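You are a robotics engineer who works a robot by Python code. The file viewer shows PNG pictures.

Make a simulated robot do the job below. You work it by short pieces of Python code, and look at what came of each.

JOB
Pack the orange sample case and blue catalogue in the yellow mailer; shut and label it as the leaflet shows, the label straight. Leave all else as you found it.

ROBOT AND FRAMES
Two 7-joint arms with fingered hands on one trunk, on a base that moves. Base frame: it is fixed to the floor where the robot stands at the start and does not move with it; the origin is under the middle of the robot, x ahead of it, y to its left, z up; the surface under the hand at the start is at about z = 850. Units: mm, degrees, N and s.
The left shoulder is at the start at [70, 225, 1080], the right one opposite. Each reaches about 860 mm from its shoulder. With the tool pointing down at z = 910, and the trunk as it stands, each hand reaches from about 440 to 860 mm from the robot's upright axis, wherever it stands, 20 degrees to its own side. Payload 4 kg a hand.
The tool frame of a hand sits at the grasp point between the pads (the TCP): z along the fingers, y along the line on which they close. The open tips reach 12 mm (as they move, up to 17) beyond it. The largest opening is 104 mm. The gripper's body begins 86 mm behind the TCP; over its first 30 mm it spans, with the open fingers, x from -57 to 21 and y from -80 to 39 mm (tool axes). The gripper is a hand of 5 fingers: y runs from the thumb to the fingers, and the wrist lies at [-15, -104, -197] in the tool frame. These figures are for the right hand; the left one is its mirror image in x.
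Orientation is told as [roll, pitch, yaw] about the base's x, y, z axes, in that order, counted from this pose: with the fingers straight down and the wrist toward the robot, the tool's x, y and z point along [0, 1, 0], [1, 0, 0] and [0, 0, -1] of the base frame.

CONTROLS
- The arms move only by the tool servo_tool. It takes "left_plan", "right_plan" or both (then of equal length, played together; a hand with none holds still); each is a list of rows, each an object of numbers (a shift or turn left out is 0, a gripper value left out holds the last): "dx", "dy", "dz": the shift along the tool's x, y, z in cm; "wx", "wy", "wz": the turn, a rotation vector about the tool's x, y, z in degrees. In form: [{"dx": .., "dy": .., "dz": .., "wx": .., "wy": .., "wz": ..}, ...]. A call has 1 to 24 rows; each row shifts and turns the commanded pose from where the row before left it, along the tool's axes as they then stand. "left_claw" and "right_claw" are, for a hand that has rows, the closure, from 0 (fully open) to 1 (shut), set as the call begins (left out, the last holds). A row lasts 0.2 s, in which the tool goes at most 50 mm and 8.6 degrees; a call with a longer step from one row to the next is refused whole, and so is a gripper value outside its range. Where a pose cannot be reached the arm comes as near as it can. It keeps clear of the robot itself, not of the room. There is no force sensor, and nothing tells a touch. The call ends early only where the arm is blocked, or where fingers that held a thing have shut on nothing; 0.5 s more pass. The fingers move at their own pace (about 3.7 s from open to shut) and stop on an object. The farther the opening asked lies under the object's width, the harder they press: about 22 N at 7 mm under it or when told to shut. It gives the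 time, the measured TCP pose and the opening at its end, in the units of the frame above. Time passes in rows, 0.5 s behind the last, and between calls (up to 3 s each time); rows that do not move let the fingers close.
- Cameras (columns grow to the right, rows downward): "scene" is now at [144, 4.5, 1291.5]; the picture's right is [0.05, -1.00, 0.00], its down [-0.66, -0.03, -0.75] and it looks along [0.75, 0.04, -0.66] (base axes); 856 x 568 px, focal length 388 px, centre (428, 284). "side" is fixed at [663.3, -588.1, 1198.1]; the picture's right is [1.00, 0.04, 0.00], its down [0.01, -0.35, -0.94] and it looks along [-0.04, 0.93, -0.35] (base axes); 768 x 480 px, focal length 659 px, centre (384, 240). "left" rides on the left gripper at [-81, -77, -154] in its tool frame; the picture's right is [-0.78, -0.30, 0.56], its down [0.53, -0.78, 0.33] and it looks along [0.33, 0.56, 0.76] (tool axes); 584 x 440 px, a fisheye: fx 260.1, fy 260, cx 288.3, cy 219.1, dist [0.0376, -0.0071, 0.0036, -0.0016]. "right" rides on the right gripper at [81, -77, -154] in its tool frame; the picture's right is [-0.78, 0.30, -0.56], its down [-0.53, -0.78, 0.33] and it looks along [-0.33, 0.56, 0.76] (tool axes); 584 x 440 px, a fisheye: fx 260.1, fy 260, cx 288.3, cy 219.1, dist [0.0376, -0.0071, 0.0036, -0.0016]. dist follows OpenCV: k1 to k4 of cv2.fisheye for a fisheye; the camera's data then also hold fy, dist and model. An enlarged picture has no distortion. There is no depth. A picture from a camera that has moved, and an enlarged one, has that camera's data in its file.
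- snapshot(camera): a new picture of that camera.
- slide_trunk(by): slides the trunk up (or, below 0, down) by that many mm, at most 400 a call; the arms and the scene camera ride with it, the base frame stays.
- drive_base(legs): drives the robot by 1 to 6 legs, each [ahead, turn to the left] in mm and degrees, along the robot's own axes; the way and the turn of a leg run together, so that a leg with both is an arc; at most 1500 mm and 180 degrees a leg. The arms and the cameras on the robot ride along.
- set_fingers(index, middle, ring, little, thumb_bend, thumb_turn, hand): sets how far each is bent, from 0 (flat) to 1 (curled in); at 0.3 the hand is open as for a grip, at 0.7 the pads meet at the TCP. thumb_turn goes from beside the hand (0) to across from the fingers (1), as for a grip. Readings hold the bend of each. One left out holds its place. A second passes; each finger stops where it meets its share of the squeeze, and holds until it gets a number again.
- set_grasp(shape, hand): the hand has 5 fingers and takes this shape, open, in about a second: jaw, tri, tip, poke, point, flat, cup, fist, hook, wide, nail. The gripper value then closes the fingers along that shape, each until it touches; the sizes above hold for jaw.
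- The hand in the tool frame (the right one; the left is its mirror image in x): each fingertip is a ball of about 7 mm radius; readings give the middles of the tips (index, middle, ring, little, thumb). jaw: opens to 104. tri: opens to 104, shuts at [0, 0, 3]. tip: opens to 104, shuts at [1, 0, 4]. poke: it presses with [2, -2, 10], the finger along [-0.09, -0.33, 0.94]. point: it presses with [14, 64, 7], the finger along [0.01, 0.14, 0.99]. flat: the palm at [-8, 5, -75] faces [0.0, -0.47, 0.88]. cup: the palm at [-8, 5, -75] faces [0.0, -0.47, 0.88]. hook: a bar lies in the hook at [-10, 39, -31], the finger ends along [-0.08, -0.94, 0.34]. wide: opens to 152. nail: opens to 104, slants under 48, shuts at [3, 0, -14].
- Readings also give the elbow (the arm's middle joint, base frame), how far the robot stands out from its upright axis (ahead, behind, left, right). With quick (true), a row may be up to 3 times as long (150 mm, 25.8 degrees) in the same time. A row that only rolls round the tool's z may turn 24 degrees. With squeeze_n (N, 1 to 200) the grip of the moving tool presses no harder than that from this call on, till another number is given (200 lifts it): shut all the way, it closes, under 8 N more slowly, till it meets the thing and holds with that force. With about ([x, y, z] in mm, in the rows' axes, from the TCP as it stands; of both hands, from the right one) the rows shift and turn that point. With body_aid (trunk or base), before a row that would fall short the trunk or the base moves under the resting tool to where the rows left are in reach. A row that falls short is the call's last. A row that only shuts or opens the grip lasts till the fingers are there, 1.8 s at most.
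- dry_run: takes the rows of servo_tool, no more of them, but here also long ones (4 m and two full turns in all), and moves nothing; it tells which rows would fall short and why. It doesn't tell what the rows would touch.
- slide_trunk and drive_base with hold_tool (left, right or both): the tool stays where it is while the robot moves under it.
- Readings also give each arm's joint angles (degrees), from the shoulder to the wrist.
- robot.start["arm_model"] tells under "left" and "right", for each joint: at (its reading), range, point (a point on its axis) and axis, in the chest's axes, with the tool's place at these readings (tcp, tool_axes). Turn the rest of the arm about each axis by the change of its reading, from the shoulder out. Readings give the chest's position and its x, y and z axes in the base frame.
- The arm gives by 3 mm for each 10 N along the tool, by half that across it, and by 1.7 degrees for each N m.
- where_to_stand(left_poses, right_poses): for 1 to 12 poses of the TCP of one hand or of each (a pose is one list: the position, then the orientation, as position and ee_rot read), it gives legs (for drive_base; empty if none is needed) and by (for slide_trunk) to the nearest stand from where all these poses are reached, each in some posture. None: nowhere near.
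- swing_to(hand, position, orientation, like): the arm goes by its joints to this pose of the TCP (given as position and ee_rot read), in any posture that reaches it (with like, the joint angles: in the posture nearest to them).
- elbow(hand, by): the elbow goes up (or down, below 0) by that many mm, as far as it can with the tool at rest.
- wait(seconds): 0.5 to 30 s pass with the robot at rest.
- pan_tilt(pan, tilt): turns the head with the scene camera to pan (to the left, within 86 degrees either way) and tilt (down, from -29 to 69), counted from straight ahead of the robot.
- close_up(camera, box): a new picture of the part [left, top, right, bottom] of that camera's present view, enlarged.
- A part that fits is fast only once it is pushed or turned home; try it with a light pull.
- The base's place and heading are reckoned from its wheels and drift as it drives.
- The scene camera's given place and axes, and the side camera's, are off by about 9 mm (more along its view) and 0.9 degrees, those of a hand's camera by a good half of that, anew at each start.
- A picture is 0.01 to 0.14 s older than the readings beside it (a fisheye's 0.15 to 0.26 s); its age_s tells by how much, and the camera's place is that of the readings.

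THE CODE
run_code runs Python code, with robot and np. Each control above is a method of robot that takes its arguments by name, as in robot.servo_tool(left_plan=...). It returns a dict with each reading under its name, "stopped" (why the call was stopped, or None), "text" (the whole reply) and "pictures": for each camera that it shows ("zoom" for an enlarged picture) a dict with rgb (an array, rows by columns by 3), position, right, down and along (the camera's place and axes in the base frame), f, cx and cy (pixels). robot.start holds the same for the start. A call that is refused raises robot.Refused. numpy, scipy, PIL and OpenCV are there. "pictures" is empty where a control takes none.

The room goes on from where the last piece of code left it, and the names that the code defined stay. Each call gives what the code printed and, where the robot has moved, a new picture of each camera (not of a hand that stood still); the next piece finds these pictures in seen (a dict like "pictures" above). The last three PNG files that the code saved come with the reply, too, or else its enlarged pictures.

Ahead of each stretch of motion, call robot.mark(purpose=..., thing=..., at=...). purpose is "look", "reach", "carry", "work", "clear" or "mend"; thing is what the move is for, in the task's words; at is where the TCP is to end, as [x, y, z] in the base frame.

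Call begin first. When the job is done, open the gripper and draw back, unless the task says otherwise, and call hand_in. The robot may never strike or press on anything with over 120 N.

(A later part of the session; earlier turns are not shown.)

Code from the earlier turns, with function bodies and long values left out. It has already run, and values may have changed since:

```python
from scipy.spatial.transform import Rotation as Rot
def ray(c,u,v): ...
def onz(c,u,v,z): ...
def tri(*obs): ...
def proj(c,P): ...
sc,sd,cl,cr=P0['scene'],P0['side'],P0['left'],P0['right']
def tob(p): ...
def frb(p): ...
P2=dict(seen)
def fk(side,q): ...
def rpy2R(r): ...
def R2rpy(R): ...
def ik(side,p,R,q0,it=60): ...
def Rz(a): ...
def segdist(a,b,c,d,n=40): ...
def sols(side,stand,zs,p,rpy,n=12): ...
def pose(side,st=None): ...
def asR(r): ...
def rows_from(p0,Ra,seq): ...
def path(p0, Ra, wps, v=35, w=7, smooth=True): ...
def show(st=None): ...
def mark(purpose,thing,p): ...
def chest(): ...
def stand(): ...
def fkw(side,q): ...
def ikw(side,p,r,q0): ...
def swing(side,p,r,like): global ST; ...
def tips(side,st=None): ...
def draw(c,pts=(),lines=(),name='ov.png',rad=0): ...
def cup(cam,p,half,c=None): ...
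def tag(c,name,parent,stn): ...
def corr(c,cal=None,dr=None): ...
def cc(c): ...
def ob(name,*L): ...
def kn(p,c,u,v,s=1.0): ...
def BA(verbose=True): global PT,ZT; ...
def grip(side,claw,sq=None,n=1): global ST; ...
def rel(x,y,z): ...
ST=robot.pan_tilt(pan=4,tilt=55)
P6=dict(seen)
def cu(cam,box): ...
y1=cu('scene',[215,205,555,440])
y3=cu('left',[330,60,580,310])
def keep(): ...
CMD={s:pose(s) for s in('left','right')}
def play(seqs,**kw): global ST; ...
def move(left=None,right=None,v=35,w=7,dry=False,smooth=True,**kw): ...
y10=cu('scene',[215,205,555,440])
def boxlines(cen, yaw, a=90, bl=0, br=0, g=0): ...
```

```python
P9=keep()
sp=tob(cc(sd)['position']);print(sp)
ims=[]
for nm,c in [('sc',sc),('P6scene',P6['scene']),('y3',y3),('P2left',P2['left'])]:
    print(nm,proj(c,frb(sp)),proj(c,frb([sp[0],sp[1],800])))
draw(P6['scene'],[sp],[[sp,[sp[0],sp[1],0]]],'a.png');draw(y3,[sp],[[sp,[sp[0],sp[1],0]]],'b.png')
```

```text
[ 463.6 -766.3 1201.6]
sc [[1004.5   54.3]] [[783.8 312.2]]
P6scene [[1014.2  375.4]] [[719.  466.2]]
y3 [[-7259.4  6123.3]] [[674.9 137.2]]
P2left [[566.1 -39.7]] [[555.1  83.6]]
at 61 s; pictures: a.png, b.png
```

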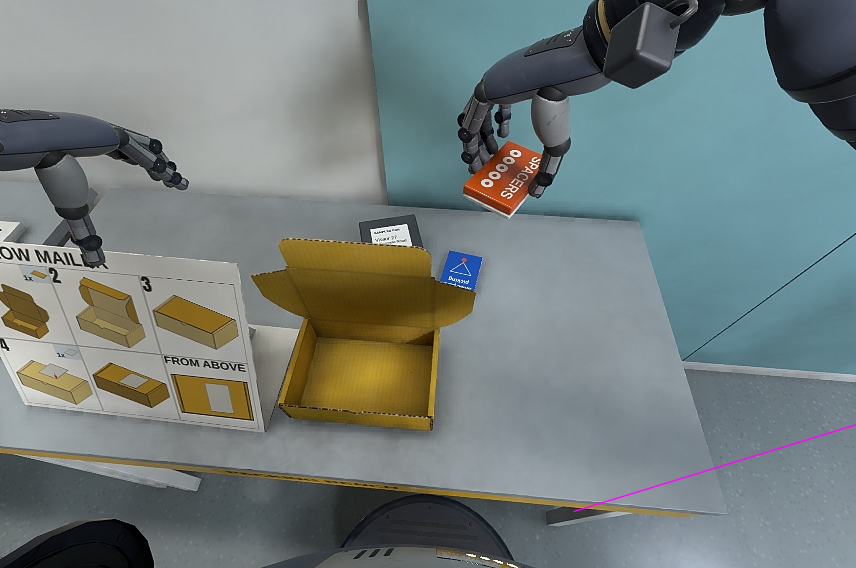

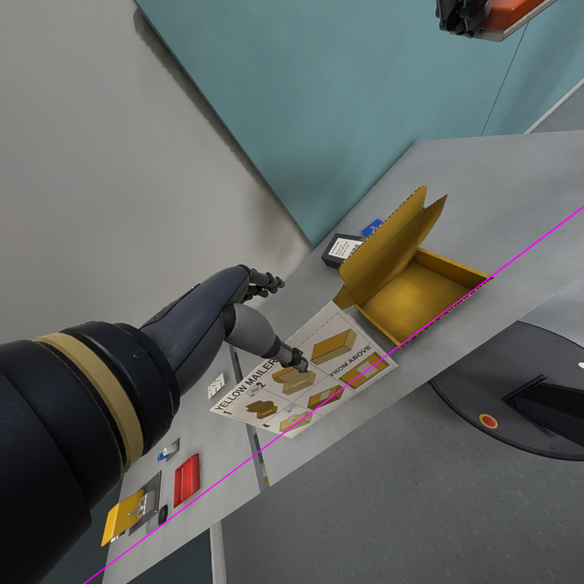

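```python
TIP={'right':np.array([14,106,-20.]),'left':np.array([-14,106,-20.])}
def tp(side,tip,rpy):
    R=asR(rpy);return np.array(tip,float)-R@TIP[side],R
def test(nm,side,p,R,zs=None,n=5):
    stn,z=stand();S=sols(side,stn,zs or z,p,R,n)
    S.sort(key=lambda s:abs(s[1][3][2]-1200))
    print(nm,side,len(S),*([S[0][0],'elbow',S[0][1][3],'wrist',S[0][1][5]] if S else []))
def palmup(head,th):
    # tool z along heading, th below level; tool y (thumb to fingers) downward
    z=np.array([np.cos(np.radians(th)),0,-np.sin(np.radians(th))]);y=np.array([-np.sin(np.radians(th)),0,-np.cos(np.radians(th))])
    return Rz(head)@np.array([np.cross(y,z),y,z]).T
vc=-345
test('drag','right',[545,vc-114,903],rpy2R([0,0,90]))
for yaw in(60,90):
  for pit in(15,30):
    print(yaw,pit)
    test('flap0','right',*tp('right',[635,vc,1125],[0,pit,yaw]))
    test('flap1','right',*tp('right',[565,vc,1050],[0,pit,yaw]))
    test('wing0','right',*tp('right',[635,vc-157,1005],[0,pit,yaw]))
    test('wing0','left',*tp('left',[635,vc+157,1005],[0,pit,-yaw]))
    test('press','right',*tp('right',[490,vc,930],[0,pit,yaw]))
test('brace','left',*tp('left',[614,vc,1040],[0,-25,-45]))
for s in('left','right'):
    test('lab pick',s,[748,-197,925],palmup(16,0),n=8);test('lab put',s,[500,vc-20,958],palmup(0,19),n=8)
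```

```text
drag right 4 [ 22.6  54.1 -48.8 112.7  80.2 -60.2 -52.2] elbow [ 336.5 -776.2 1136.3] wrist [ 559.9 -563.4 1100.2]
60 15
flap0 right 3 [  54.8   42.6  -41.   123.3   76.7 -100.5    5.9] elbow [ 459.4 -730.8 1188.2] wrist [ 581.3 -495.8 1350.7]
flap1 right 4 [ 49.3  54.8 -55.3 137.   69.3 -84.3  12.9] elbow [ 407.  -777.6 1197. ] wrist [ 511.3 -495.8 1275.6]
wing0 right 5 [ 27.3  68.4 -33.1 115.8  80.1 -74.6 -24.6] elbow [ 320.7 -820.6 1211.8] wrist [ 581.3 -652.7 1230.6]
wing0 left 4 [ 53.2  59.6 -63.8 120.4  73.2 -71.4  -4.5] elbow [ 391.2  208.1 1218.8] wrist [ 581.5  -37.2 1230.7]
press right 5 [ 37.9  60.6 -77.5 140.5  41.2 -66.7  19.9] elbow [ 358.8 -795.4 1182.2] wrist [ 436.3 -495.7 1155.6]
60 30
flap0 right 4 [  67.1   33.4  -49.6  114.    80.3 -115.    10.9] elbow [ 511.1 -685.9 1222.4] wrist [ 613.2 -440.8 1383.6]
flap1 right 5 [  59.    41.2  -58.   129.5   75.5 -105.4   19. ] elbow [ 472.8 -721.5 1196.4] wrist [ 543.2 -440.5 1308.7]
wing0 right 5 [ 43.3  58.9 -42.5 114.1  73.5 -96.6 -16. ] elbow [ 380.8 -793.1 1198.6] wrist [ 613.2 -597.5 1263.7]
wing0 left 4 [ 54.5  45.6 -56.7 115.2  70.3 -98.2  -0.6] elbow [ 444.   157.  1188.9] wrist [ 613.3  -92.4 1263.8]
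press right 5 [ 47.9  47.4 -77.6 137.1  53.8 -90.1  24.7] elbow [ 424.1 -747.1 1164.9] wrist [ 468.2 -440.5 1188.7]
90 15
flap0 right 4 [  60.6   38.   -44.4  105.    85.3 -101.6  -32. ] elbow [ 486.  -708.9 1201.6] wrist [ 663.9 -502.4 1350.6]
flap1 right 4 [ 54.7  49.9 -56.3 120.4  83.5 -85.7 -27.1] elbow [ 435.6 -758.7 1199.9] wrist [ 593.9 -502.4 1275.7]
wing0 right 5 [ 41.4  56.7 -39.5  97.5  85.9 -88.9 -60.8] elbow [ 383.7 -786.3 1187.4] wrist [ 663.9 -659.4 1230.6]
wing0 left 5 [ 58.1  50.7 -63.3 102.1  86.5 -79.2 -45.3] elbow [ 433.8  177.  1210.9] wrist [ 664.   -30.6 1230.7]
press right 5 [ 52.6  57.6 -82.7 127.1  67.5 -62.  -22. ] elbow [ 400.7 -785.3 1205.4] wrist [ 518.9 -502.3 1155.6]
90 30
flap0 right 5 [  70.4   30.8  -52.2  102.5   81.1 -113.3  -25.4] elbow [ 523.4 -672.  1234.6] wrist [ 664.  -438.8 1383.9]
flap1 right 5 [  58.3   37.   -54.7  119.1   76.3 -107.5  -18. ] elbow [ 483.5 -702.3 1187. ] wrist [ 593.9 -438.6 1308.7]
wing0 right 5 [ 51.4  53.3 -48.4 102.8  75.6 -98.5 -49.8] elbow [ 416.8 -773.1 1200.9] wrist [ 663.9 -595.6 1263.7]
wing0 left 5 [ 66.4  43.8 -69.  103.6  78.5 -92.  -34.3] elbow [ 473.1  147.9 1227. ] wrist [ 664.1  -94.4 1263.7]
press right 4 [ 41.   42.7 -64.  128.3  58.3 -95.4 -15.7] elbow [ 418.8 -727.7 1134.5] wrist [ 518.9 -438.6 1188.7]
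brace left 5 [ 51.8  48.5 -98.1 131.3 -12.8 -44.7  73.5] elbow [ 421.8  166.6 1174.2] wrist [ 446.7 -136.6 1111.8]
lab pick left 7 [  75.1   10.  -127.2   91.2 -159.8   80.3  130.7] elbow [ 554.7  -24.8 1225.3] wrist [ 562.5 -265.8 1029.4]
lab put left 6 [  53.    -4.1 -108.1  113.4 -159.5  109.7  116.1] elbow [ 499.6 -109.1 1118.8] wrist [ 347.4 -379.9 1120.9]
lab pick right 4 [  68.2    0.7 -118.6   81.7    8.5  -62.5  -72. ] elbow [ 546.7 -503.2 1189.4] wrist [ 554.3 -237.  1029.4]
lab put right 5 [  66.9   15.4 -124.5  135.3   19.4 -103.4  -49.9] elbow [ 536.3 -588.6 1184. ] wrist [ 347.5 -350.1 1120.9]
at 61 s; pictures: none, as the robot has not moved
```

```python
mark('carry','yellow mailer',[545,-455,903])
move(right=[([545,-292,903.5],None,12),([545,-440,903.5],None,25),([545,-455,903],None,12)],left=[([505,-110,1160],[0,-8,-35])])
mark('clear','yellow mailer',[545,-455,903])
grip('right',0.72)
mark('reach','yellow mailer lid',[545,-280,1000])
ST=robot.set_grasp(shape='point',hand='left');print(ST['left_bend'],ST['left_fingertips'])
```

```text
left [ 544.6  -22.8 1194.5] [ -0.3  -3.1 -23.2] open 103.9 elbow [ 239.2  261.7 1335.6] q [ 73.1  93.9 -56.5 143.9  84.8 -63.5  31.2]
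right [ 546.3 -356.5  903.1] [ 0.3 -0.3 89.9] open 5.2 elbow [ 440.2 -738.3 1174.7] q [ 52.3  45.6 -86.6 112.   74.4 -44.4 -29.4]
t 62.6 stopped None chest [ 173.5 -292.3 1321.8]
open 28.9 [0.59, 0.59, 0.59, 0.58, 0.59, 1.0] [[5.8, 20.3, 4.4], [-11.2, 22.0, 3.9], [-28.0, 21.9, 0.0], [-42.6, 24.4, -12.6], [0.1, -22.9, 3.0]] None
[0.26, 0.99, 0.98, 0.96, 1.0, 0.61] [[-14.0, 66.2, -1.0], [8.5, -6.8, -55.9], [23.8, -10.2, -59.3], [37.2, -10.5, -62.1], [-19.3, 33.4, -27.1]]
at 66 s; pictures: scene, right, left, side
```

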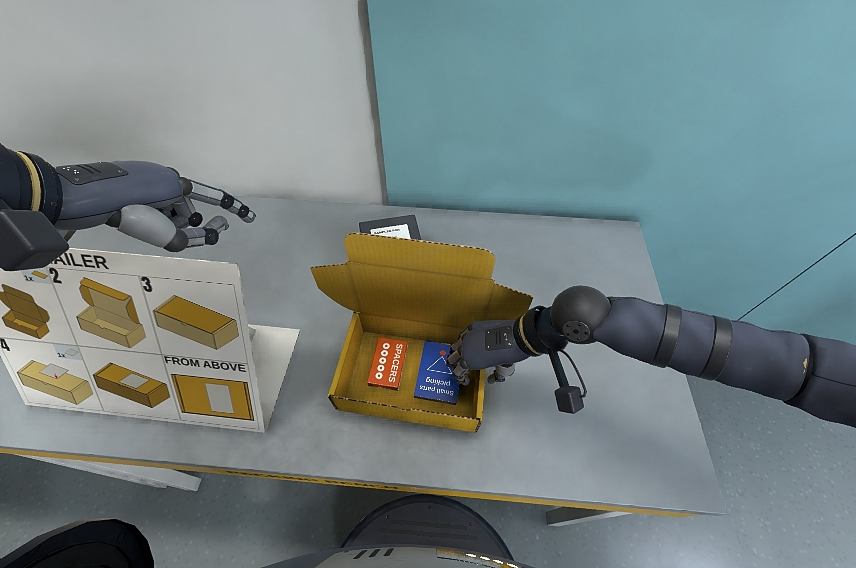

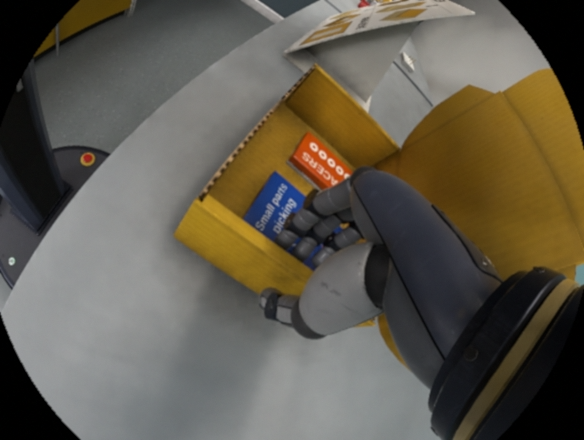

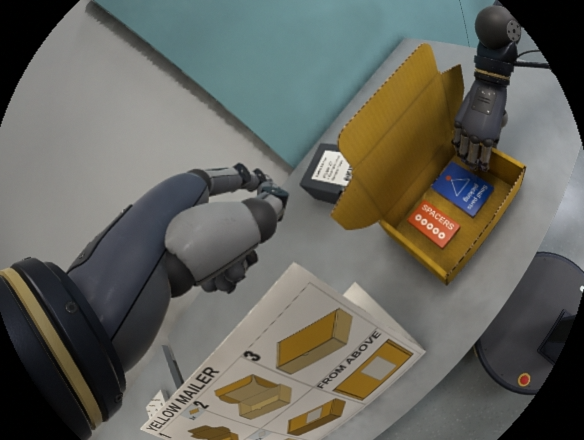

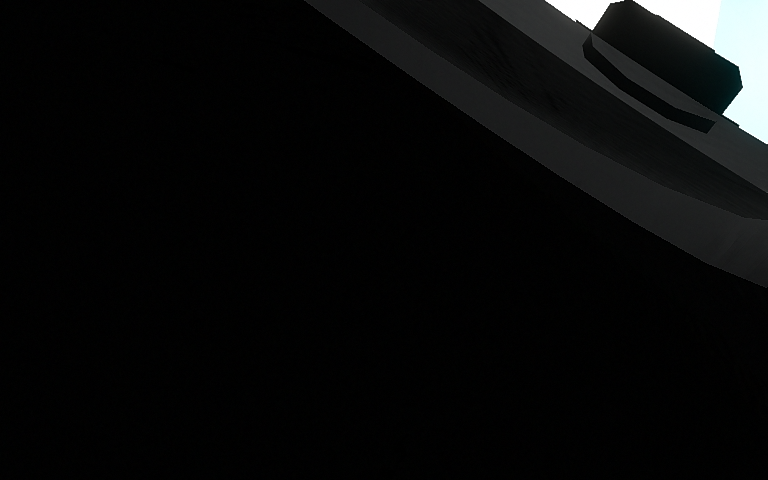

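```python
class Short(Exception):pass
def play(seqs,**kw):
    global ST
    rows={s:rows_from(*CMD[s],q) for s,q in seqs.items()};n=len(next(iter(rows.values())))
    idx=np.unique(np.linspace(0,n-1,min(n,24)).round().astype(int))
    t=robot.dry_run(**{s+'_plan':rows_from(*CMD[s],[q[i] for i in idx]) for s,q in seqs.items()})['text']
    if 'every row is in reach' not in t.split('\n')[0]: raise Short('dry: '+t)
    k=int(np.ceil(n/24));cuts=np.linspace(0,n,k+1).round().astype(int)
    for a,b in zip(cuts[:-1],cuts[1:]):
        ST=robot.servo_tool(**{s+'_plan':r[a:b] for s,r in rows.items()},**kw)
        bad=ST['stopped'] or any(np.linalg.norm(pose(s)[0]-seqs[s][b-1][0])>7 for s in seqs)
        if bad:
            for s in seqs:CMD[s]=pose(s)
            show();raise Short(ST['text'])
        for s in seqs:CMD[s]=seqs[s][b-1]
    show()
def sync(*sides):
    import re
    for s in sides or('left','right'):
        t=robot.dry_run(**{s+'_plan':[{}]})['text'];F=tob(np.array(eval(re.search(r'\[\[.*\]\]',t).group(0))))
        p,R=pose(s)
        if np.degrees(Rot.from_matrix(CMD[s][1].T@R).magnitude())<0.9:R=CMD[s][1]
        pc=(F-np.array(ST[s+'_fingertips'])@R.T).mean(0);print(s,'cmd',pc,'was',CMD[s][0],'meas',p);CMD[s]=(pc,R)
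P10=keep();sync()
y11=cu('scene',[270,205,610,440]);y12=cu('scene',[60,130,280,280])
```

```text
left cmd [ 544.6  -23.1 1194.6] was [ 505. -110. 1160.] meas [ 543.   -24.5 1194.7]
right cmd [ 544.6 -355.6  902.7] was [ 545. -455.  903.] meas [ 546.5 -354.8  902.4]
at 66 s; pictures: scene, side, 086_zoom.png, 087_zoom.png
```

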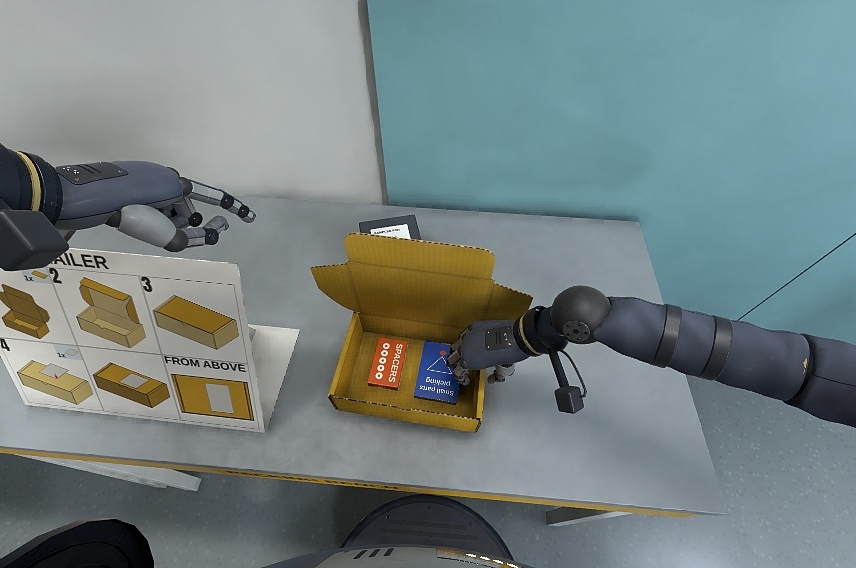

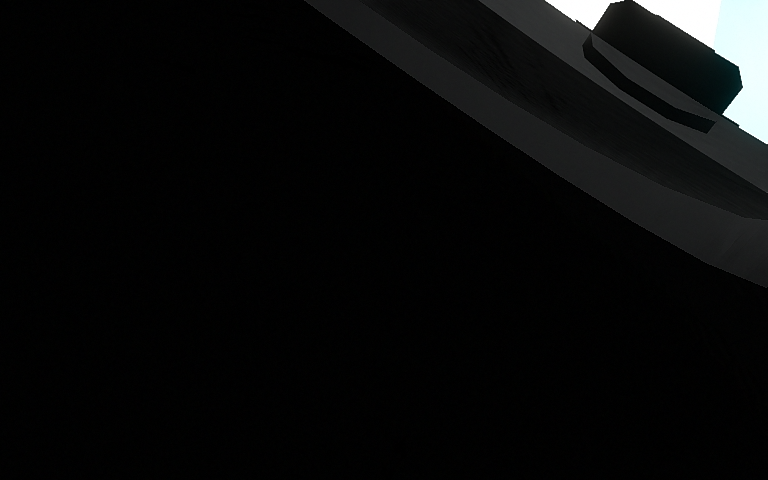

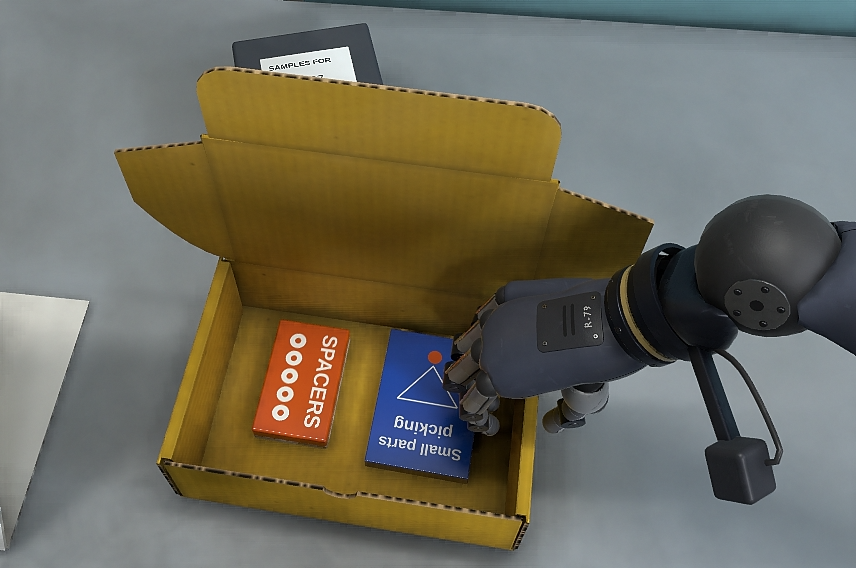

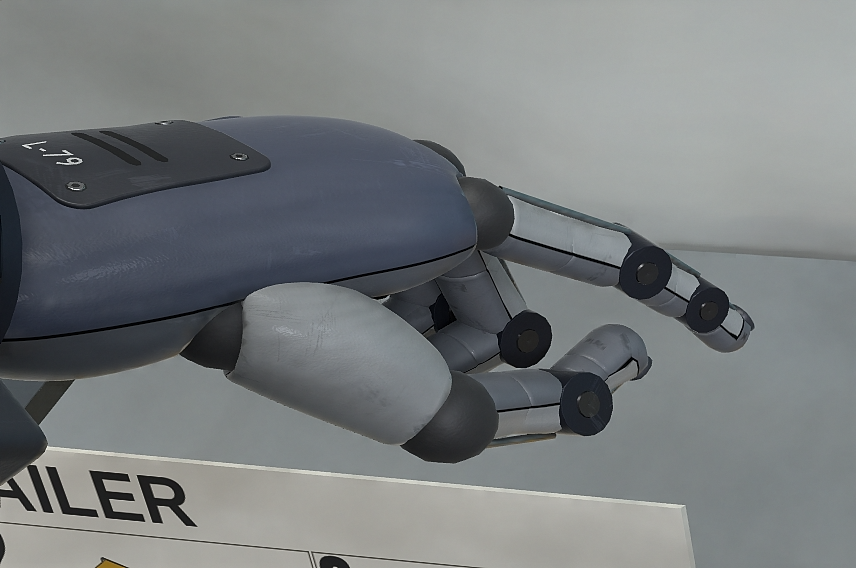

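```python
def boxpose(c,FL,FR):
    c=cc(c);a=tob(onz(c,*FL,921));b=tob(onz(c,*FR,921));d=a-b;yaw=np.degrees(np.arctan2(-d[0],d[1]))
    cen=(a+b)/2+Rz(yaw)@[77.5,0,0];print('box',cen[:2],round(yaw,2),'width',round(np.linalg.norm(d),1));return cen[:2],yaw
BC,BY=boxpose(y11,(158,461),(529,519))
mark('mend','yellow mailer',[545,-456,903])
grip('right',1.0,8)
mark('carry','yellow mailer',[545,-456,903])
move(right=[([545,-367,903],[0,0,90-BY*.15],12),([545,-443,903],[0,0,90-BY*.9],22),([545,-456,903],[0,0,90-BY],12)])
mark('clear','yellow mailer',[545,-456,903])
grip('right',0.72)
y13=cu('scene',[340,205,680,440])
```

```text
box [ 559.6 -245.8] -4.32 width 239.4
open 5.4 [0.7, 0.7, 0.71, 0.71, 0.64, 1.0] [[5.4, 6.5, 4.5], [-11.6, 6.1, 3.3], [-28.5, 4.6, 0.8], [-42.4, 3.6, -12.0], [-0.1, -13.6, 2.6]] None
left [ 543.1  -24.5 1194.6] [ -0.3  -3.1 -23.2] open 0.1 elbow [ 241.1  260.4 1333. ] q [ 73.2  93.7 -56.4 143.8  84.8 -63.6  31.3]
right [ 545.3 -456.7  902.2] [ 0.1  0.  94.2] open 4.8 elbow [ 387.6 -792.4 1205.9] q [ 50.7  59.5 -84.1 111.3  91.9 -45.6 -55.2]
t 69.2 stopped None chest [ 173.  -292.7 1321.4]
open 29.1 [0.58, 0.59, 0.59, 0.59, 0.58, 1.0] [[5.7, 21.9, 4.2], [-10.6, 22.0, 4.9], [-27.4, 21.8, -0.1], [-41.7, 22.7, -12.2], [0.0, -22.8, 3.5]] None
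at 71 s; pictures: scene, right, side, 093_zoom.png
```

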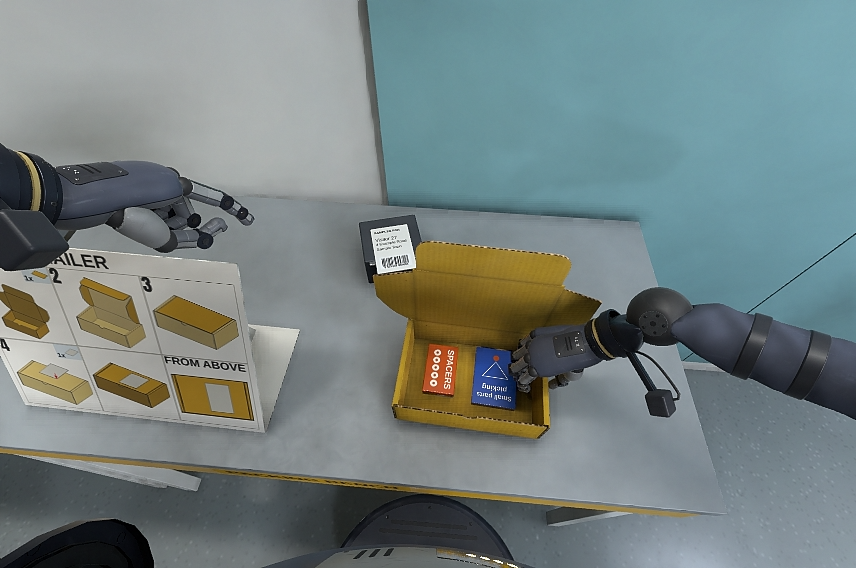

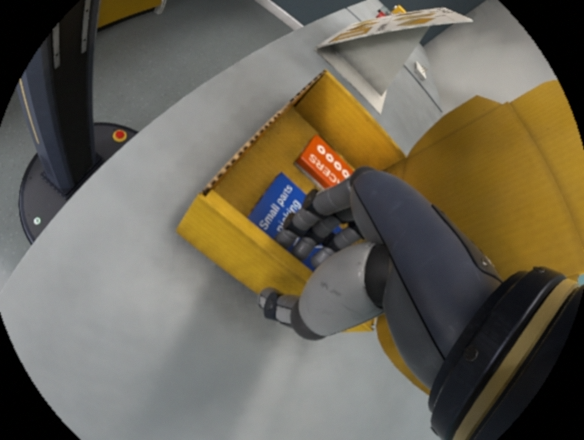

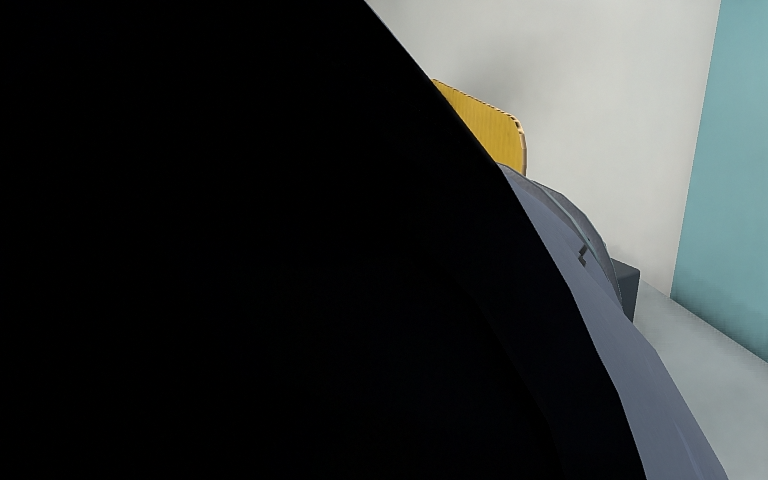

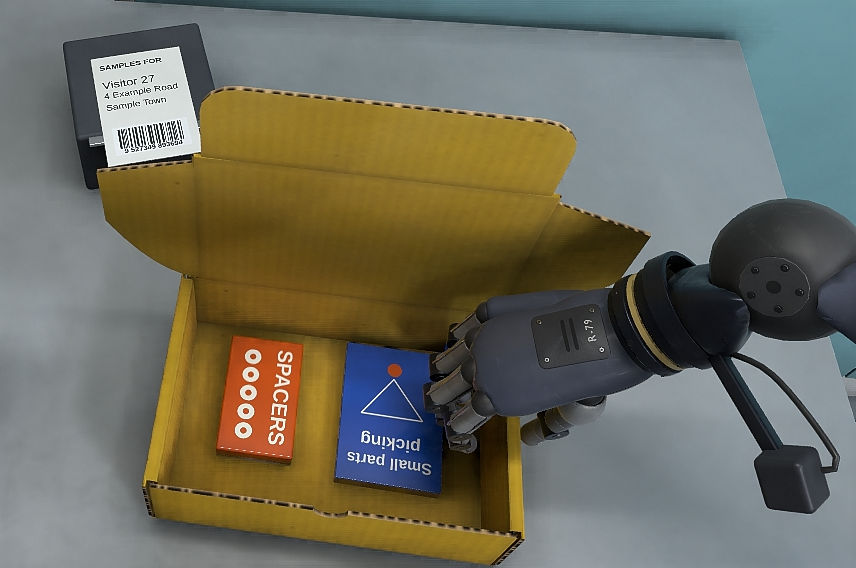

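```python
P11=keep()
BC,BY=boxpose(y13,(143,485),(525,538))
draw(cc(y13),lines=boxlines(BC,BY),name='a.png')
def intool(c,side,st,u,v,x):
    p,R=pose(side,st);o,d=ray(cc(c),u,v);o=R.T@(tob(o)-p);d=R.T@tob(d);return o+d*(x-o[0])/d[0]
for nm,px,x in [('iMCP',(487,212),-10),('iPIP',(645,272),-20),('iDIP',(707,310),-20),('itip',(730,332),-14),('tMCP',(452,417),-15),('tIP',(585,403),-27),('ttip',(622,350),-19),('tbase',(215,340),-5),('mPIP',(525,340),2),('back',(270,116),15)]:
    print(nm,intool(y12,'left',ST,*px,x))
mark('reach','yellow mailer right wing',[630,-600,1010])
move(right=[([545,-460,945],None,20),([560,-570,1000],[0,15,90])])
ST=robot.set_fingers(hand='right',index=0,middle=1,ring=1,little=1,thumb_bend=1,thumb_turn=0.6);print(ST['right_bend'],ST['right_fingertips'])
mark('reach','yellow mailer lid',[555,-275,1000])
ST=robot.set_fingers(hand='left',index=0);print(ST['left_bend'],ST['left_fingertips']);print(ST['right_bend'],ST['right_fingertips'])
```

```text
box [ 554.1 -346. ] -3.35 width 239.8
iMCP [-10.   31.9 -77. ]
iPIP [-20.   52.7 -41.4]
iDIP [-20.   62.1 -17.3]
itip [-14.   67.6   0.7]
tMCP [-15.   -8.2 -45. ]
tIP [-27.   15.6 -30.7]
ttip [-19.   35.4 -27.1]
tbase [ -5.  -30.9 -91.9]
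mPIP [  2.   24.  -32.2]
back [  15.    15.3 -109.8]
left [ 543.5  -24.2 1194.5] [ -0.3  -3.1 -23.2] open 0.1 elbow [ 239.1  263.8 1331.9] q [ 73.3  93.6 -56.2 143.8  85.1 -63.8  31.2]
right [ 562.3 -568.4  998.6] [ 0.4 14.7 90.2] open 29.6 elbow [ 351.7 -823.4 1269.1] q [ 64.1  72.7 -80.3 118.1  93.2 -65.1 -48.9]
t 72.4 stopped None chest [ 173.2 -293.  1320.4]
[0.42, 0.73, 0.72, 0.71, 0.81, 0.97] [[7.4, 42.3, 4.4], [-9.7, 5.3, -3.1], [-26.8, 5.1, -5.2], [-40.6, 7.2, -14.5], [11.3, 11.5, -11.5]]
[0.01, 1.0, 1.0, 1.0, 0.99, 0.87] [[-11.9, 95.1, -22.9], [9.1, -6.6, -57.4], [24.7, -10.6, -62.9], [36.4, -10.6, -68.2], [-17.9, 31.0, -27.1]]
[0.28, 0.81, 0.79, 0.79, 0.97, 0.96] [[8.7, 64.1, -0.1], [-10.3, -12.1, -18.0], [-25.2, -12.8, -16.9], [-36.1, -8.4, -24.3], [13.9, 33.7, -24.8]]
at 75 s; pictures: scene, right, left, side, a.png
```

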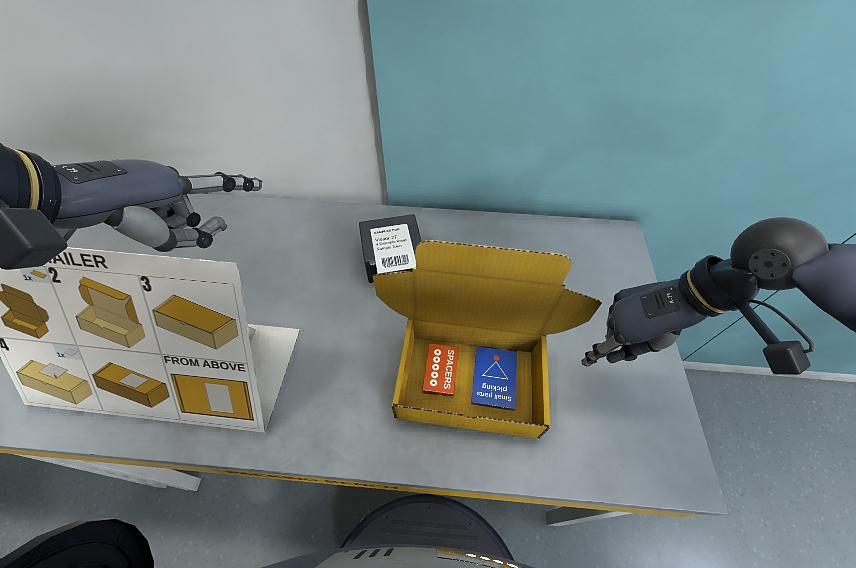

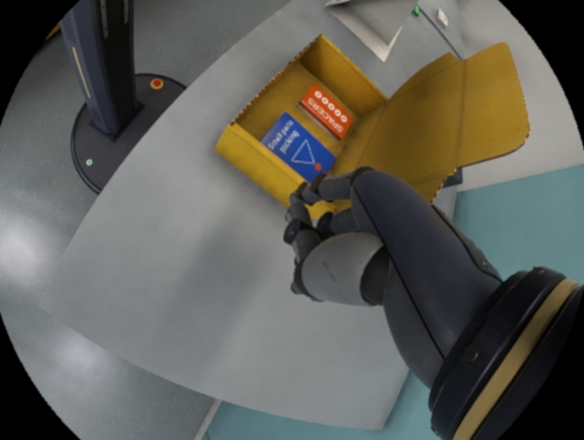

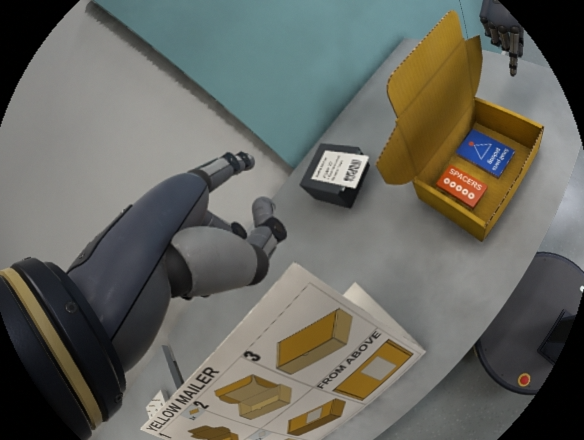

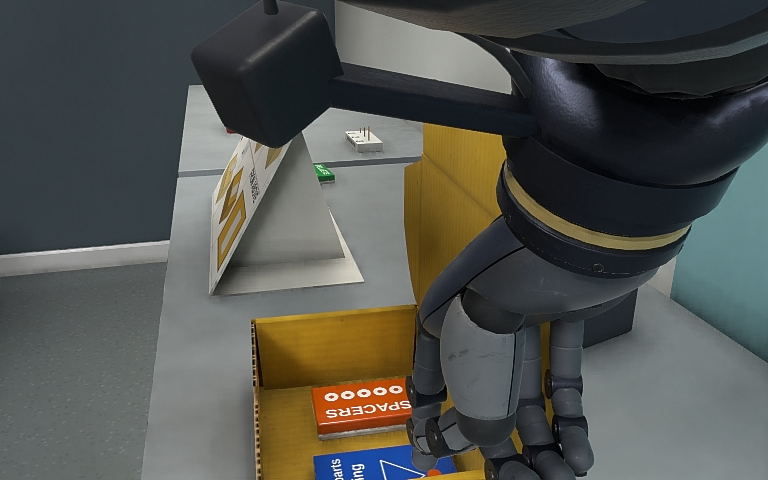

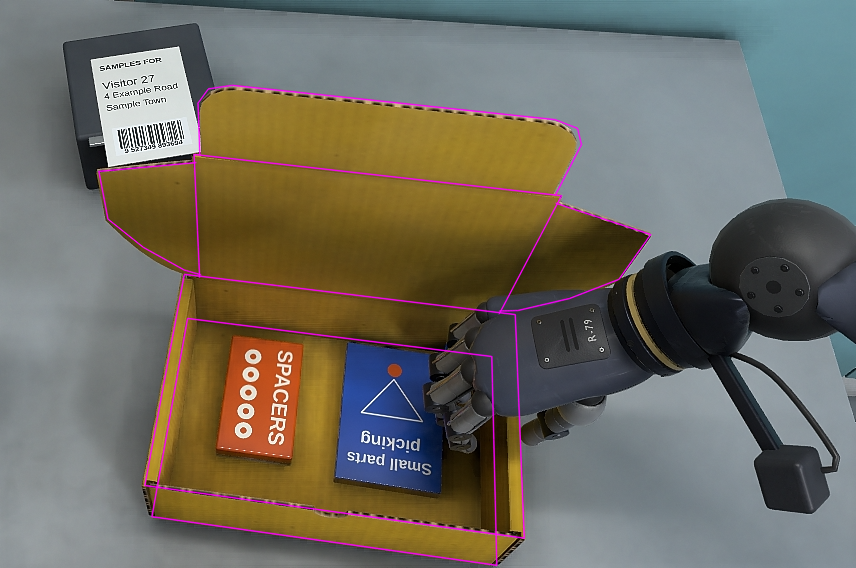

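```python
P12=keep()
r=robot.snapshot(camera='scene');print([k for k in r.keys()])
print(robot.dry_run(right_plan=[{}])['text'],frb(tips('right')))
TIP={'right':np.array([11.9,95.1,-22.9]),'left':np.array([-11.9,95.1,-22.9])}
def B(p): return Rz(BY)@np.array(p,float)+[BC[0],BC[1],0]
def iB(p): return (np.array(p,float)-[BC[0],BC[1],0])@Rz(BY)
def bp(side,tip,pitch,yaw,v=None,roll=0):
    p,R=tp(side,B(tip),Rz(BY)@rpy2R([roll,pitch,yaw]));return (p,R) if v is None else (p,R,v)
CAPS={'idx':((11,32,-75),(12,78,-37),9.5),'tip':((12,90,-27),(11.9,95.1,-22.9),7),'mid':((-8,30,-78),(-9,22,-33),10),'ring':((-26,28,-80),(-25,18,-36),10),'lit':((-44,22,-85),(-40,12,-48),10),
 'palm1':((2,18,-85),(0,-25,-115),20),'palm2':((-36,14,-90),(-30,-25,-115),21),'th1':((5,-31,-92),(15,-8,-45),16),'th2':((15,-8,-45),(18,15,-27),11),'th3':((18,15,-27),(18,31,-27),9),
 'wrist':((-15,-62,-145),(-15,-104,-197),42),'cam':((88,-89,-170),(88,-89,-170),27),'bar':((20,-85,-170),(88,-89,-170),9)}
def panelpts(a=90,bl=0,br=0,g=0):
    L=boxlines(BC,BY,a,bl,br,g);out={}
    for nm,l in zip(['lid','wl','wr','flap'],L[2:]):
        c=l.mean(0);l=np.r_[l,l[:1]];E=np.concatenate([np.linspace(p,q,int(np.linalg.norm(p-q)/4)+2) for p,q in zip(l[:-1],l[1:])])
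        out[nm]=np.concatenate([c+(E-c)*s for s in np.linspace(0.05,1,16)])
    l=L[1];E=np.concatenate([np.linspace(p,q,50) for p,q in zip(l[:-1],l[1:])]);out['walls']=np.concatenate([E-[0,0,h] for h in range(0,71,7)])
    out['leaflet']=np.array([[444+152*s,-14+v,852+262*s] for s in np.linspace(0,1,30) for v in np.linspace(0,420,40)])
    out['label']=np.array([PT['labNL']+(PT['labNR']-PT['labNL'])*s+(PT['labFL']-PT['labNL'])*t for s in np.linspace(0,1,12) for t in np.linspace(0,1,12)])
    return out
def caps(side,p,R):
    m=np.array([1 if side=='right' else -1,1,1]);return {k:(p+R@(m*a),p+R@(m*b),r) for k,(a,b,r) in CAPS.items()}
def pd(P,a,b):
    d=b-a;t=np.clip((P-a)@d/max(d@d,1e-9),0,1);return np.linalg.norm(P-a-t[:,None]*d,axis=1).min()
def clear(side,p,R,pp,skip=(),k=3):
    o=[(round(pd(P,a,b)-r,1),c,n) for c,(a,b,r) in caps(side,p,R).items() for n,P in pp.items() if (c,n) not in skip]
    return [(float(a),b,c) for a,b,c in sorted(o)[:k]]
def hh(pl,pr):
    return min((round(float(segdist(a,b,c,d,8)-r-s)),k,l) for k,(a,b,r) in caps('left',*pl[:2]).items() for l,(c,d,s) in caps('right',*pr[:2]).items())
def chk(side,wps,pp,v=35):
    n,s=path(*CMD[side],wps,v);print(side,n,'rows',[clear(side,p,R,pp,k=1)[0] for p,R in s(n)])
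HZ=922.5
def wingtip(s,b,r=42,t=85,off=8.5):
    b=np.radians(b);return [76-r*np.sin(b)+off*np.cos(b),s*(106.5+r*np.cos(b)+off*np.sin(b)),HZ+t]
Lw=[bp('left',[25,120,1085],-12,-38),bp('left',[45,15,1028],-22,-45),bp('left',[65,0,1025],-22,-45,14)]
Rw=[bp('right',[60,-195,1005],20,90),bp('right',[98,-185,1008],20,90),bp('right',wingtip(-1,0,off=16),20,90,25)]
pp=panelpts();chk('left',Lw,pp);chk('right',Rw,pp)
for b in range(0,140,15):
    w=bp('right',wingtip(-1,b),20,90-b*.15);print(b,clear('right',*w,panelpts(br=b)),hh(Lw[-1],w))
move(left=Lw,right=Rw,dry=True)
print(iB(CMD['right'][0]+CMD['right'][1]@TIP['right']))
```

```text
['stopped', 'text', 'taken', 'pictures']
every row is in reach
right fingertips at the last pose, as now bent (base frame): [[672.0, -334.0, 983.0], [709.0, -395.0, 1019.0], [724.0, -390.0, 1019.0], [733.0, -383.0, 1024.0], [673.0, -357.0, 1015.0]] [[ 672.1 -331.2  982.2]
 [ 710.  -392.1 1018.8]
 [ 724.6 -388.8 1017.8]
 [ 733.4 -379.9 1023.8]
 [ 673.8 -354.7 1013.9]]
left 12 rows [(86.9, 'ring', 'leaflet'), (72.1, 'ring', 'leaflet'), (65.5, 'lit', 'leaflet'), (70.2, 'lit', 'leaflet'), (60.4, 'tip', 'flap'), (47.6, 'tip', 'flap'), (43.5, 'tip', 'flap'), (38.6, 'tip', 'lid'), (31.4, 'tip', 'lid'), (24.6, 'tip', 'lid'), (15.1, 'tip', 'lid'), (4.0, 'tip', 'lid')]
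right 6 rows [(46.4, 'ring', 'wr'), (35.9, 'tip', 'wr'), (23.4, 'tip', 'wr'), (19.9, 'tip', 'wr'), (14.8, 'tip', 'wr'), (6.4, 'idx', 'wr')]
0 [(-1.1, 'idx', 'wr'), (1.4, 'tip', 'wr'), (29.9, 'th3', 'wr')] (137, 'tip', 'tip')
15 [(1.5, 'idx', 'wr'), (1.6, 'tip', 'wr'), (32.7, 'th3', 'wr')] (137, 'tip', 'tip')
30 [(1.6, 'tip', 'wr'), (3.9, 'idx', 'wr'), (34.9, 'tip', 'lid')] (134, 'tip', 'tip')
45 [(1.6, 'tip', 'wr'), (6.0, 'idx', 'wr'), (35.0, 'tip', 'lid')] (130, 'tip', 'tip')
60 [(1.6, 'tip', 'wr'), (7.8, 'idx', 'wr'), (35.2, 'tip', 'lid')] (124, 'tip', 'tip')
75 [(1.6, 'tip', 'wr'), (9.1, 'idx', 'wr'), (35.4, 'tip', 'lid')] (116, 'tip', 'tip')
90 [(1.6, 'tip', 'wr'), (9.9, 'idx', 'wr'), (35.7, 'tip', 'lid')] (106, 'tip', 'tip')
105 [(1.6, 'tip', 'wr'), (10.3, 'idx', 'wr'), (35.9, 'tip', 'lid')] (96, 'tip', 'tip')
120 [(1.6, 'tip', 'wr'), (10.1, 'idx', 'wr'), (33.6, 'tip', 'lid')] (85, 'tip', 'tip')
135 [(1.6, 'tip', 'wr'), (9.4, 'idx', 'wr'), (25.3, 'palm2', 'flap')] (74, 'tip', 'tip')
12 rows left hand would fall short: row 1, 2, 3, 4, 5, 6, 7, 8 (row 1: joint 4 at its end (1 is at the shoulder); short by 33.0 mm and 3.0 degrees; another posture of the arm reaches the last pose; with body_aid the robot looks for a place from which the rows are in reach)
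left fingertips at the last pose, as now bent (base frame): [[692.0, -164.0, 1026.0], [612.0, -89.0, 1019.0], [616.0, -73.0, 1023.0], [622.0, -62.0, 1027.0], [637.0, -136.0, 1006.0]]
right fingertips at the last pose, as now bent (base frame): [[763.0, -337.0, 995.0], [796.0, -397.0, 1037.0], [811.0, -393.0, 1037.0], [821.0, -386.0, 1043.0], [763.0, -357.0, 1029.0]]
[   1.4 -126.4  997.5]
at 75 s; pictures: scene, side
```

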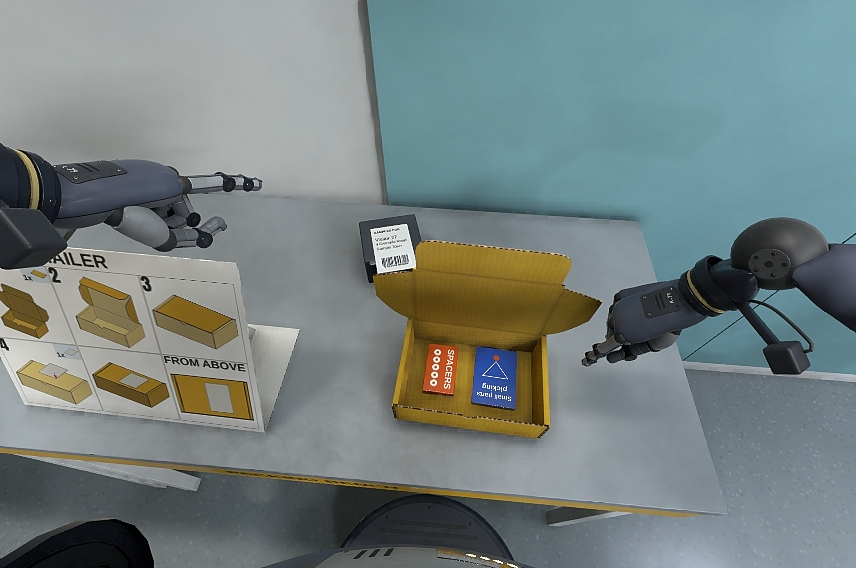

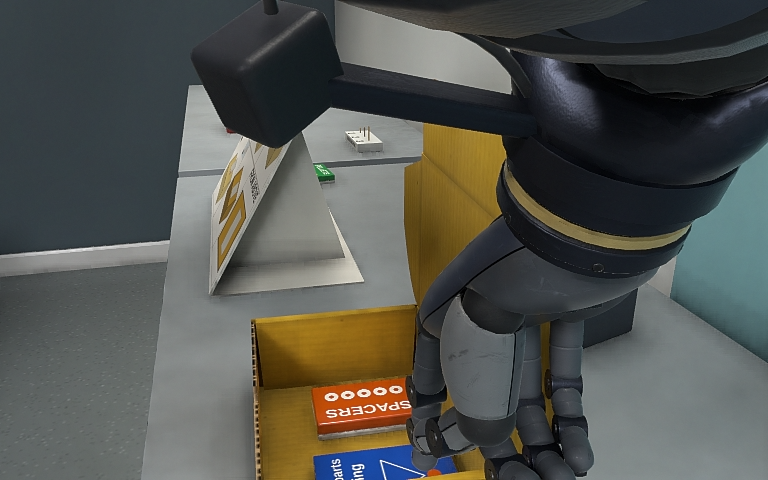

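```python
def wristd(side,wps,v=35):
    n,s=path(*CMD[side],wps,v);sh=fkw(side,ST[side+'_joint angles'])[2][1]
    print(side,'wrist dist',[round(float(np.linalg.norm(p+R@[15*(1 if side=='left' else -1),-104,-197]-sh))) for p,R in s(n)])
print(iB(CMD['left'][0]+CMD['left'][1]@TIP['left']))
Lw=[bp('left',[62,230,1170],-3,-50),bp('left',[38,75,1072],-10,-54),bp('left',[50,12,1030],-20,-45),bp('left',[65,0,1025],-20,-44,14)]
chk('left',Lw,pp);wristd('left',Lw)
move(left=Lw,right=Rw,dry=True)
```

```text
[  55.8  278.8 1222.7]
left 14 rows [(97.1, 'mid', 'leaflet'), (85.7, 'mid', 'leaflet'), (74.9, 'mid', 'leaflet'), (64.3, 'ring', 'leaflet'), (53.7, 'ring', 'leaflet'), (52.6, 'lit', 'leaflet'), (61.8, 'lit', 'leaflet'), (38.1, 'tip', 'flap'), (29.8, 'tip', 'flap'), (30.3, 'tip', 'flap'), (25.6, 'tip', 'lid'), (21.2, 'tip', 'lid'), (16.5, 'tip', 'lid'), (4.0, 'tip', 'lid')]
left wrist dist [260, 279, 297, 311, 311, 300, 287, 277, 275, 279, 285, 297, 305, 316]
14 rows every row is in reach
left fingertips at the last pose, as now bent (base frame): [[692.0, -164.0, 1026.0], [611.0, -90.0, 1023.0], [615.0, -74.0, 1027.0], [620.0, -63.0, 1031.0], [636.0, -137.0, 1008.0]]
right fingertips at the last pose, as now bent (base frame): [[763.0, -337.0, 996.0], [796.0, -397.0, 1037.0], [811.0, -393.0, 1037.0], [821.0, -386.0, 1043.0], [763.0, -357.0, 1029.0]]
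at 75 s; pictures: scene, side
```

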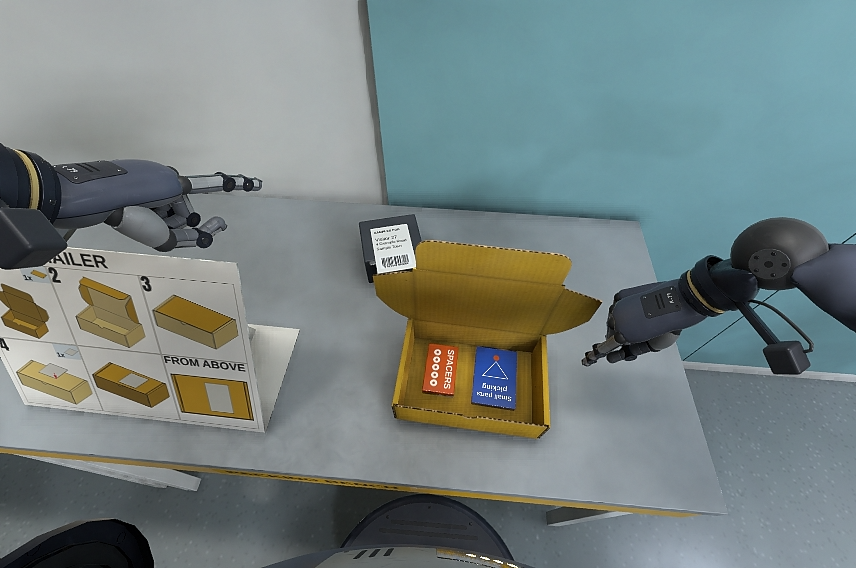

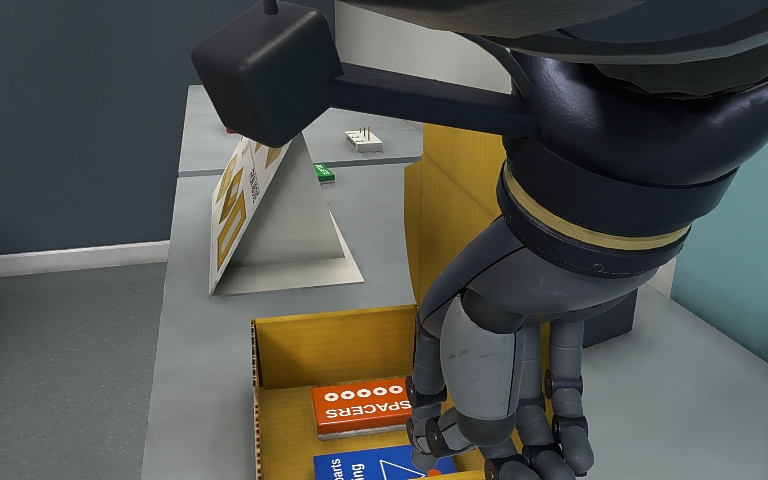

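```python
mark('reach','yellow mailer right wing',Rw[-1][0])
move(left=Lw,right=Rw,squeeze_n=200)
print(ST['right_bend'],ST['right_fingertips']);print(iB(tips('left')[0]),iB(tips('right')[0]))
```

```text
left [ 571.3 -283.3  971.2] [  0.1 -20.1 -47.9] open 50.5 elbow [ 379.8  143.3 1109.4] q [ 31.7  43.4 -71.  128.5  11.  -46.   39.7]
right [ 642.2 -599.1 1018.5] [ 0.2 19.9 86.9] open 48.0 elbow [ 398.4 -804.6 1268.4] q [ 69.9  63.8 -78.5 101.9  93.5 -74.4 -51.2]
t 78.5 stopped None chest [ 173.4 -293.1 1320. ]
[0.0, 1.0, 1.0, 0.95, 1.0, 0.83] [[12.0, 96.1, -25.0], [-8.4, -6.4, -57.8], [-25.7, -10.5, -64.0], [-33.9, -17.0, -57.8], [20.6, 34.8, -34.5]]
[  62.6   -3.4 1027.9] [  90.4 -148.7 1009.3]
at 78 s; pictures: scene, right, left, side
```

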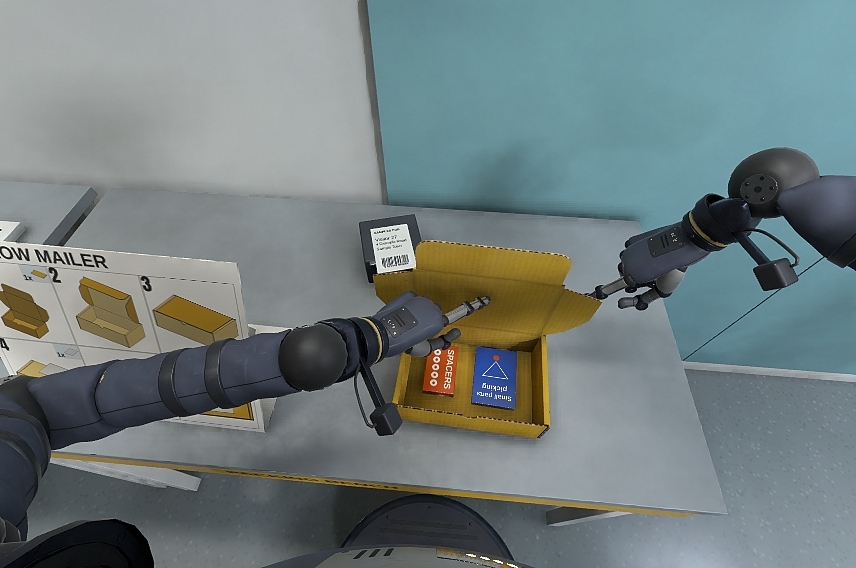

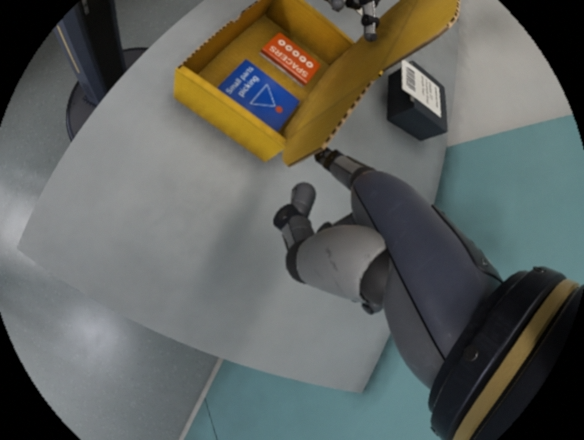

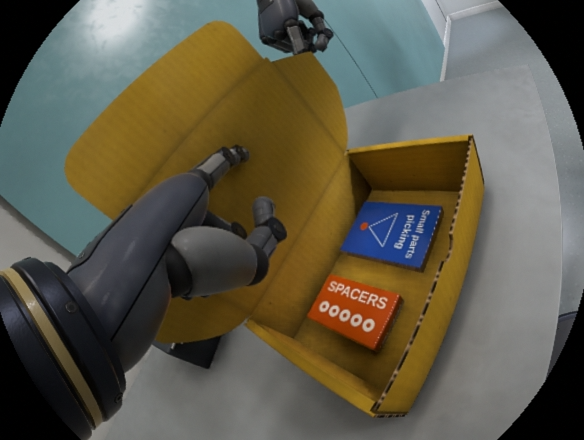

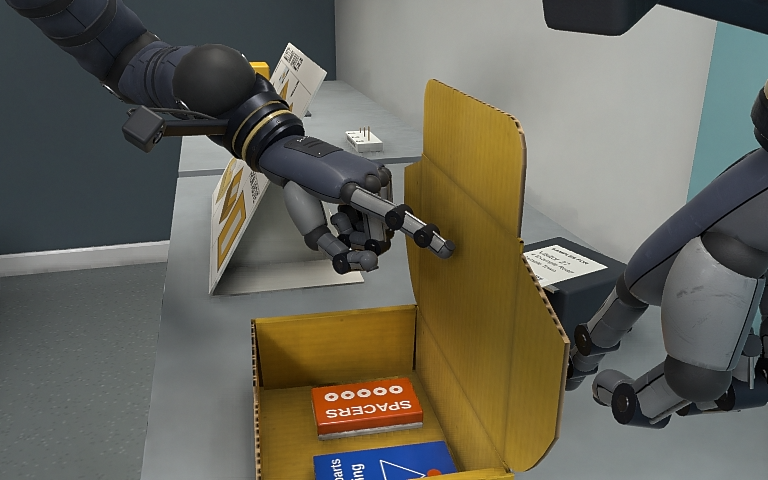

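```python
P13=keep()
def upd():
    for s in TIP: TIP[s]=np.array(ST[s+'_fingertips'][0])
upd();print(TIP)
Rw=[bp('right',wingtip(-1,b),20,90-b*.15,9) for b in (0,14,28,42,56)]
mark('work','yellow mailer right wing',Rw[-1][0])
move(right=Rw,left=[(CMD['left'][0]+Rz(BY)@[3,0,0],None,3),(CMD['left'][0]+Rz(BY)@[3.5,0,0],None,.15)])
print(iB(tips('left')[0]),iB(tips('right')[0]))
def ov(cam,box,name,**k):
    z=cu(cam,box);draw(cc(z),lines=boxlines(BC,BY,**k),name=name);return z
y=ov('scene',[340,205,680,440],'a.png',br=56)
```

```text
{'right': array([ 12. ,  96.1, -25. ]), 'left': array([-13.2,  96.4, -25.1])}
left [ 576.2 -283.7  970.6] [  0.  -20.2 -47.5] open 50.6 elbow [ 381.1  142.2 1107.7] q [ 31.8  43.2 -70.8 127.9  11.  -45.8  39.7]
right [ 584.2 -585.5 1016. ] [ 0.  20.  78.3] open 52.6 elbow [ 363.5 -824.1 1273.2] q [ 66.8  71.3 -78.7 116.4  88.3 -69.5 -35.3]
t 80.6 stopped None chest [ 173.7 -293.1 1320. ]
[  67.2   -2.5 1027. ] [  48.3 -130.  1010.5]
at 81 s; pictures: scene, right, left, side, a.png
```

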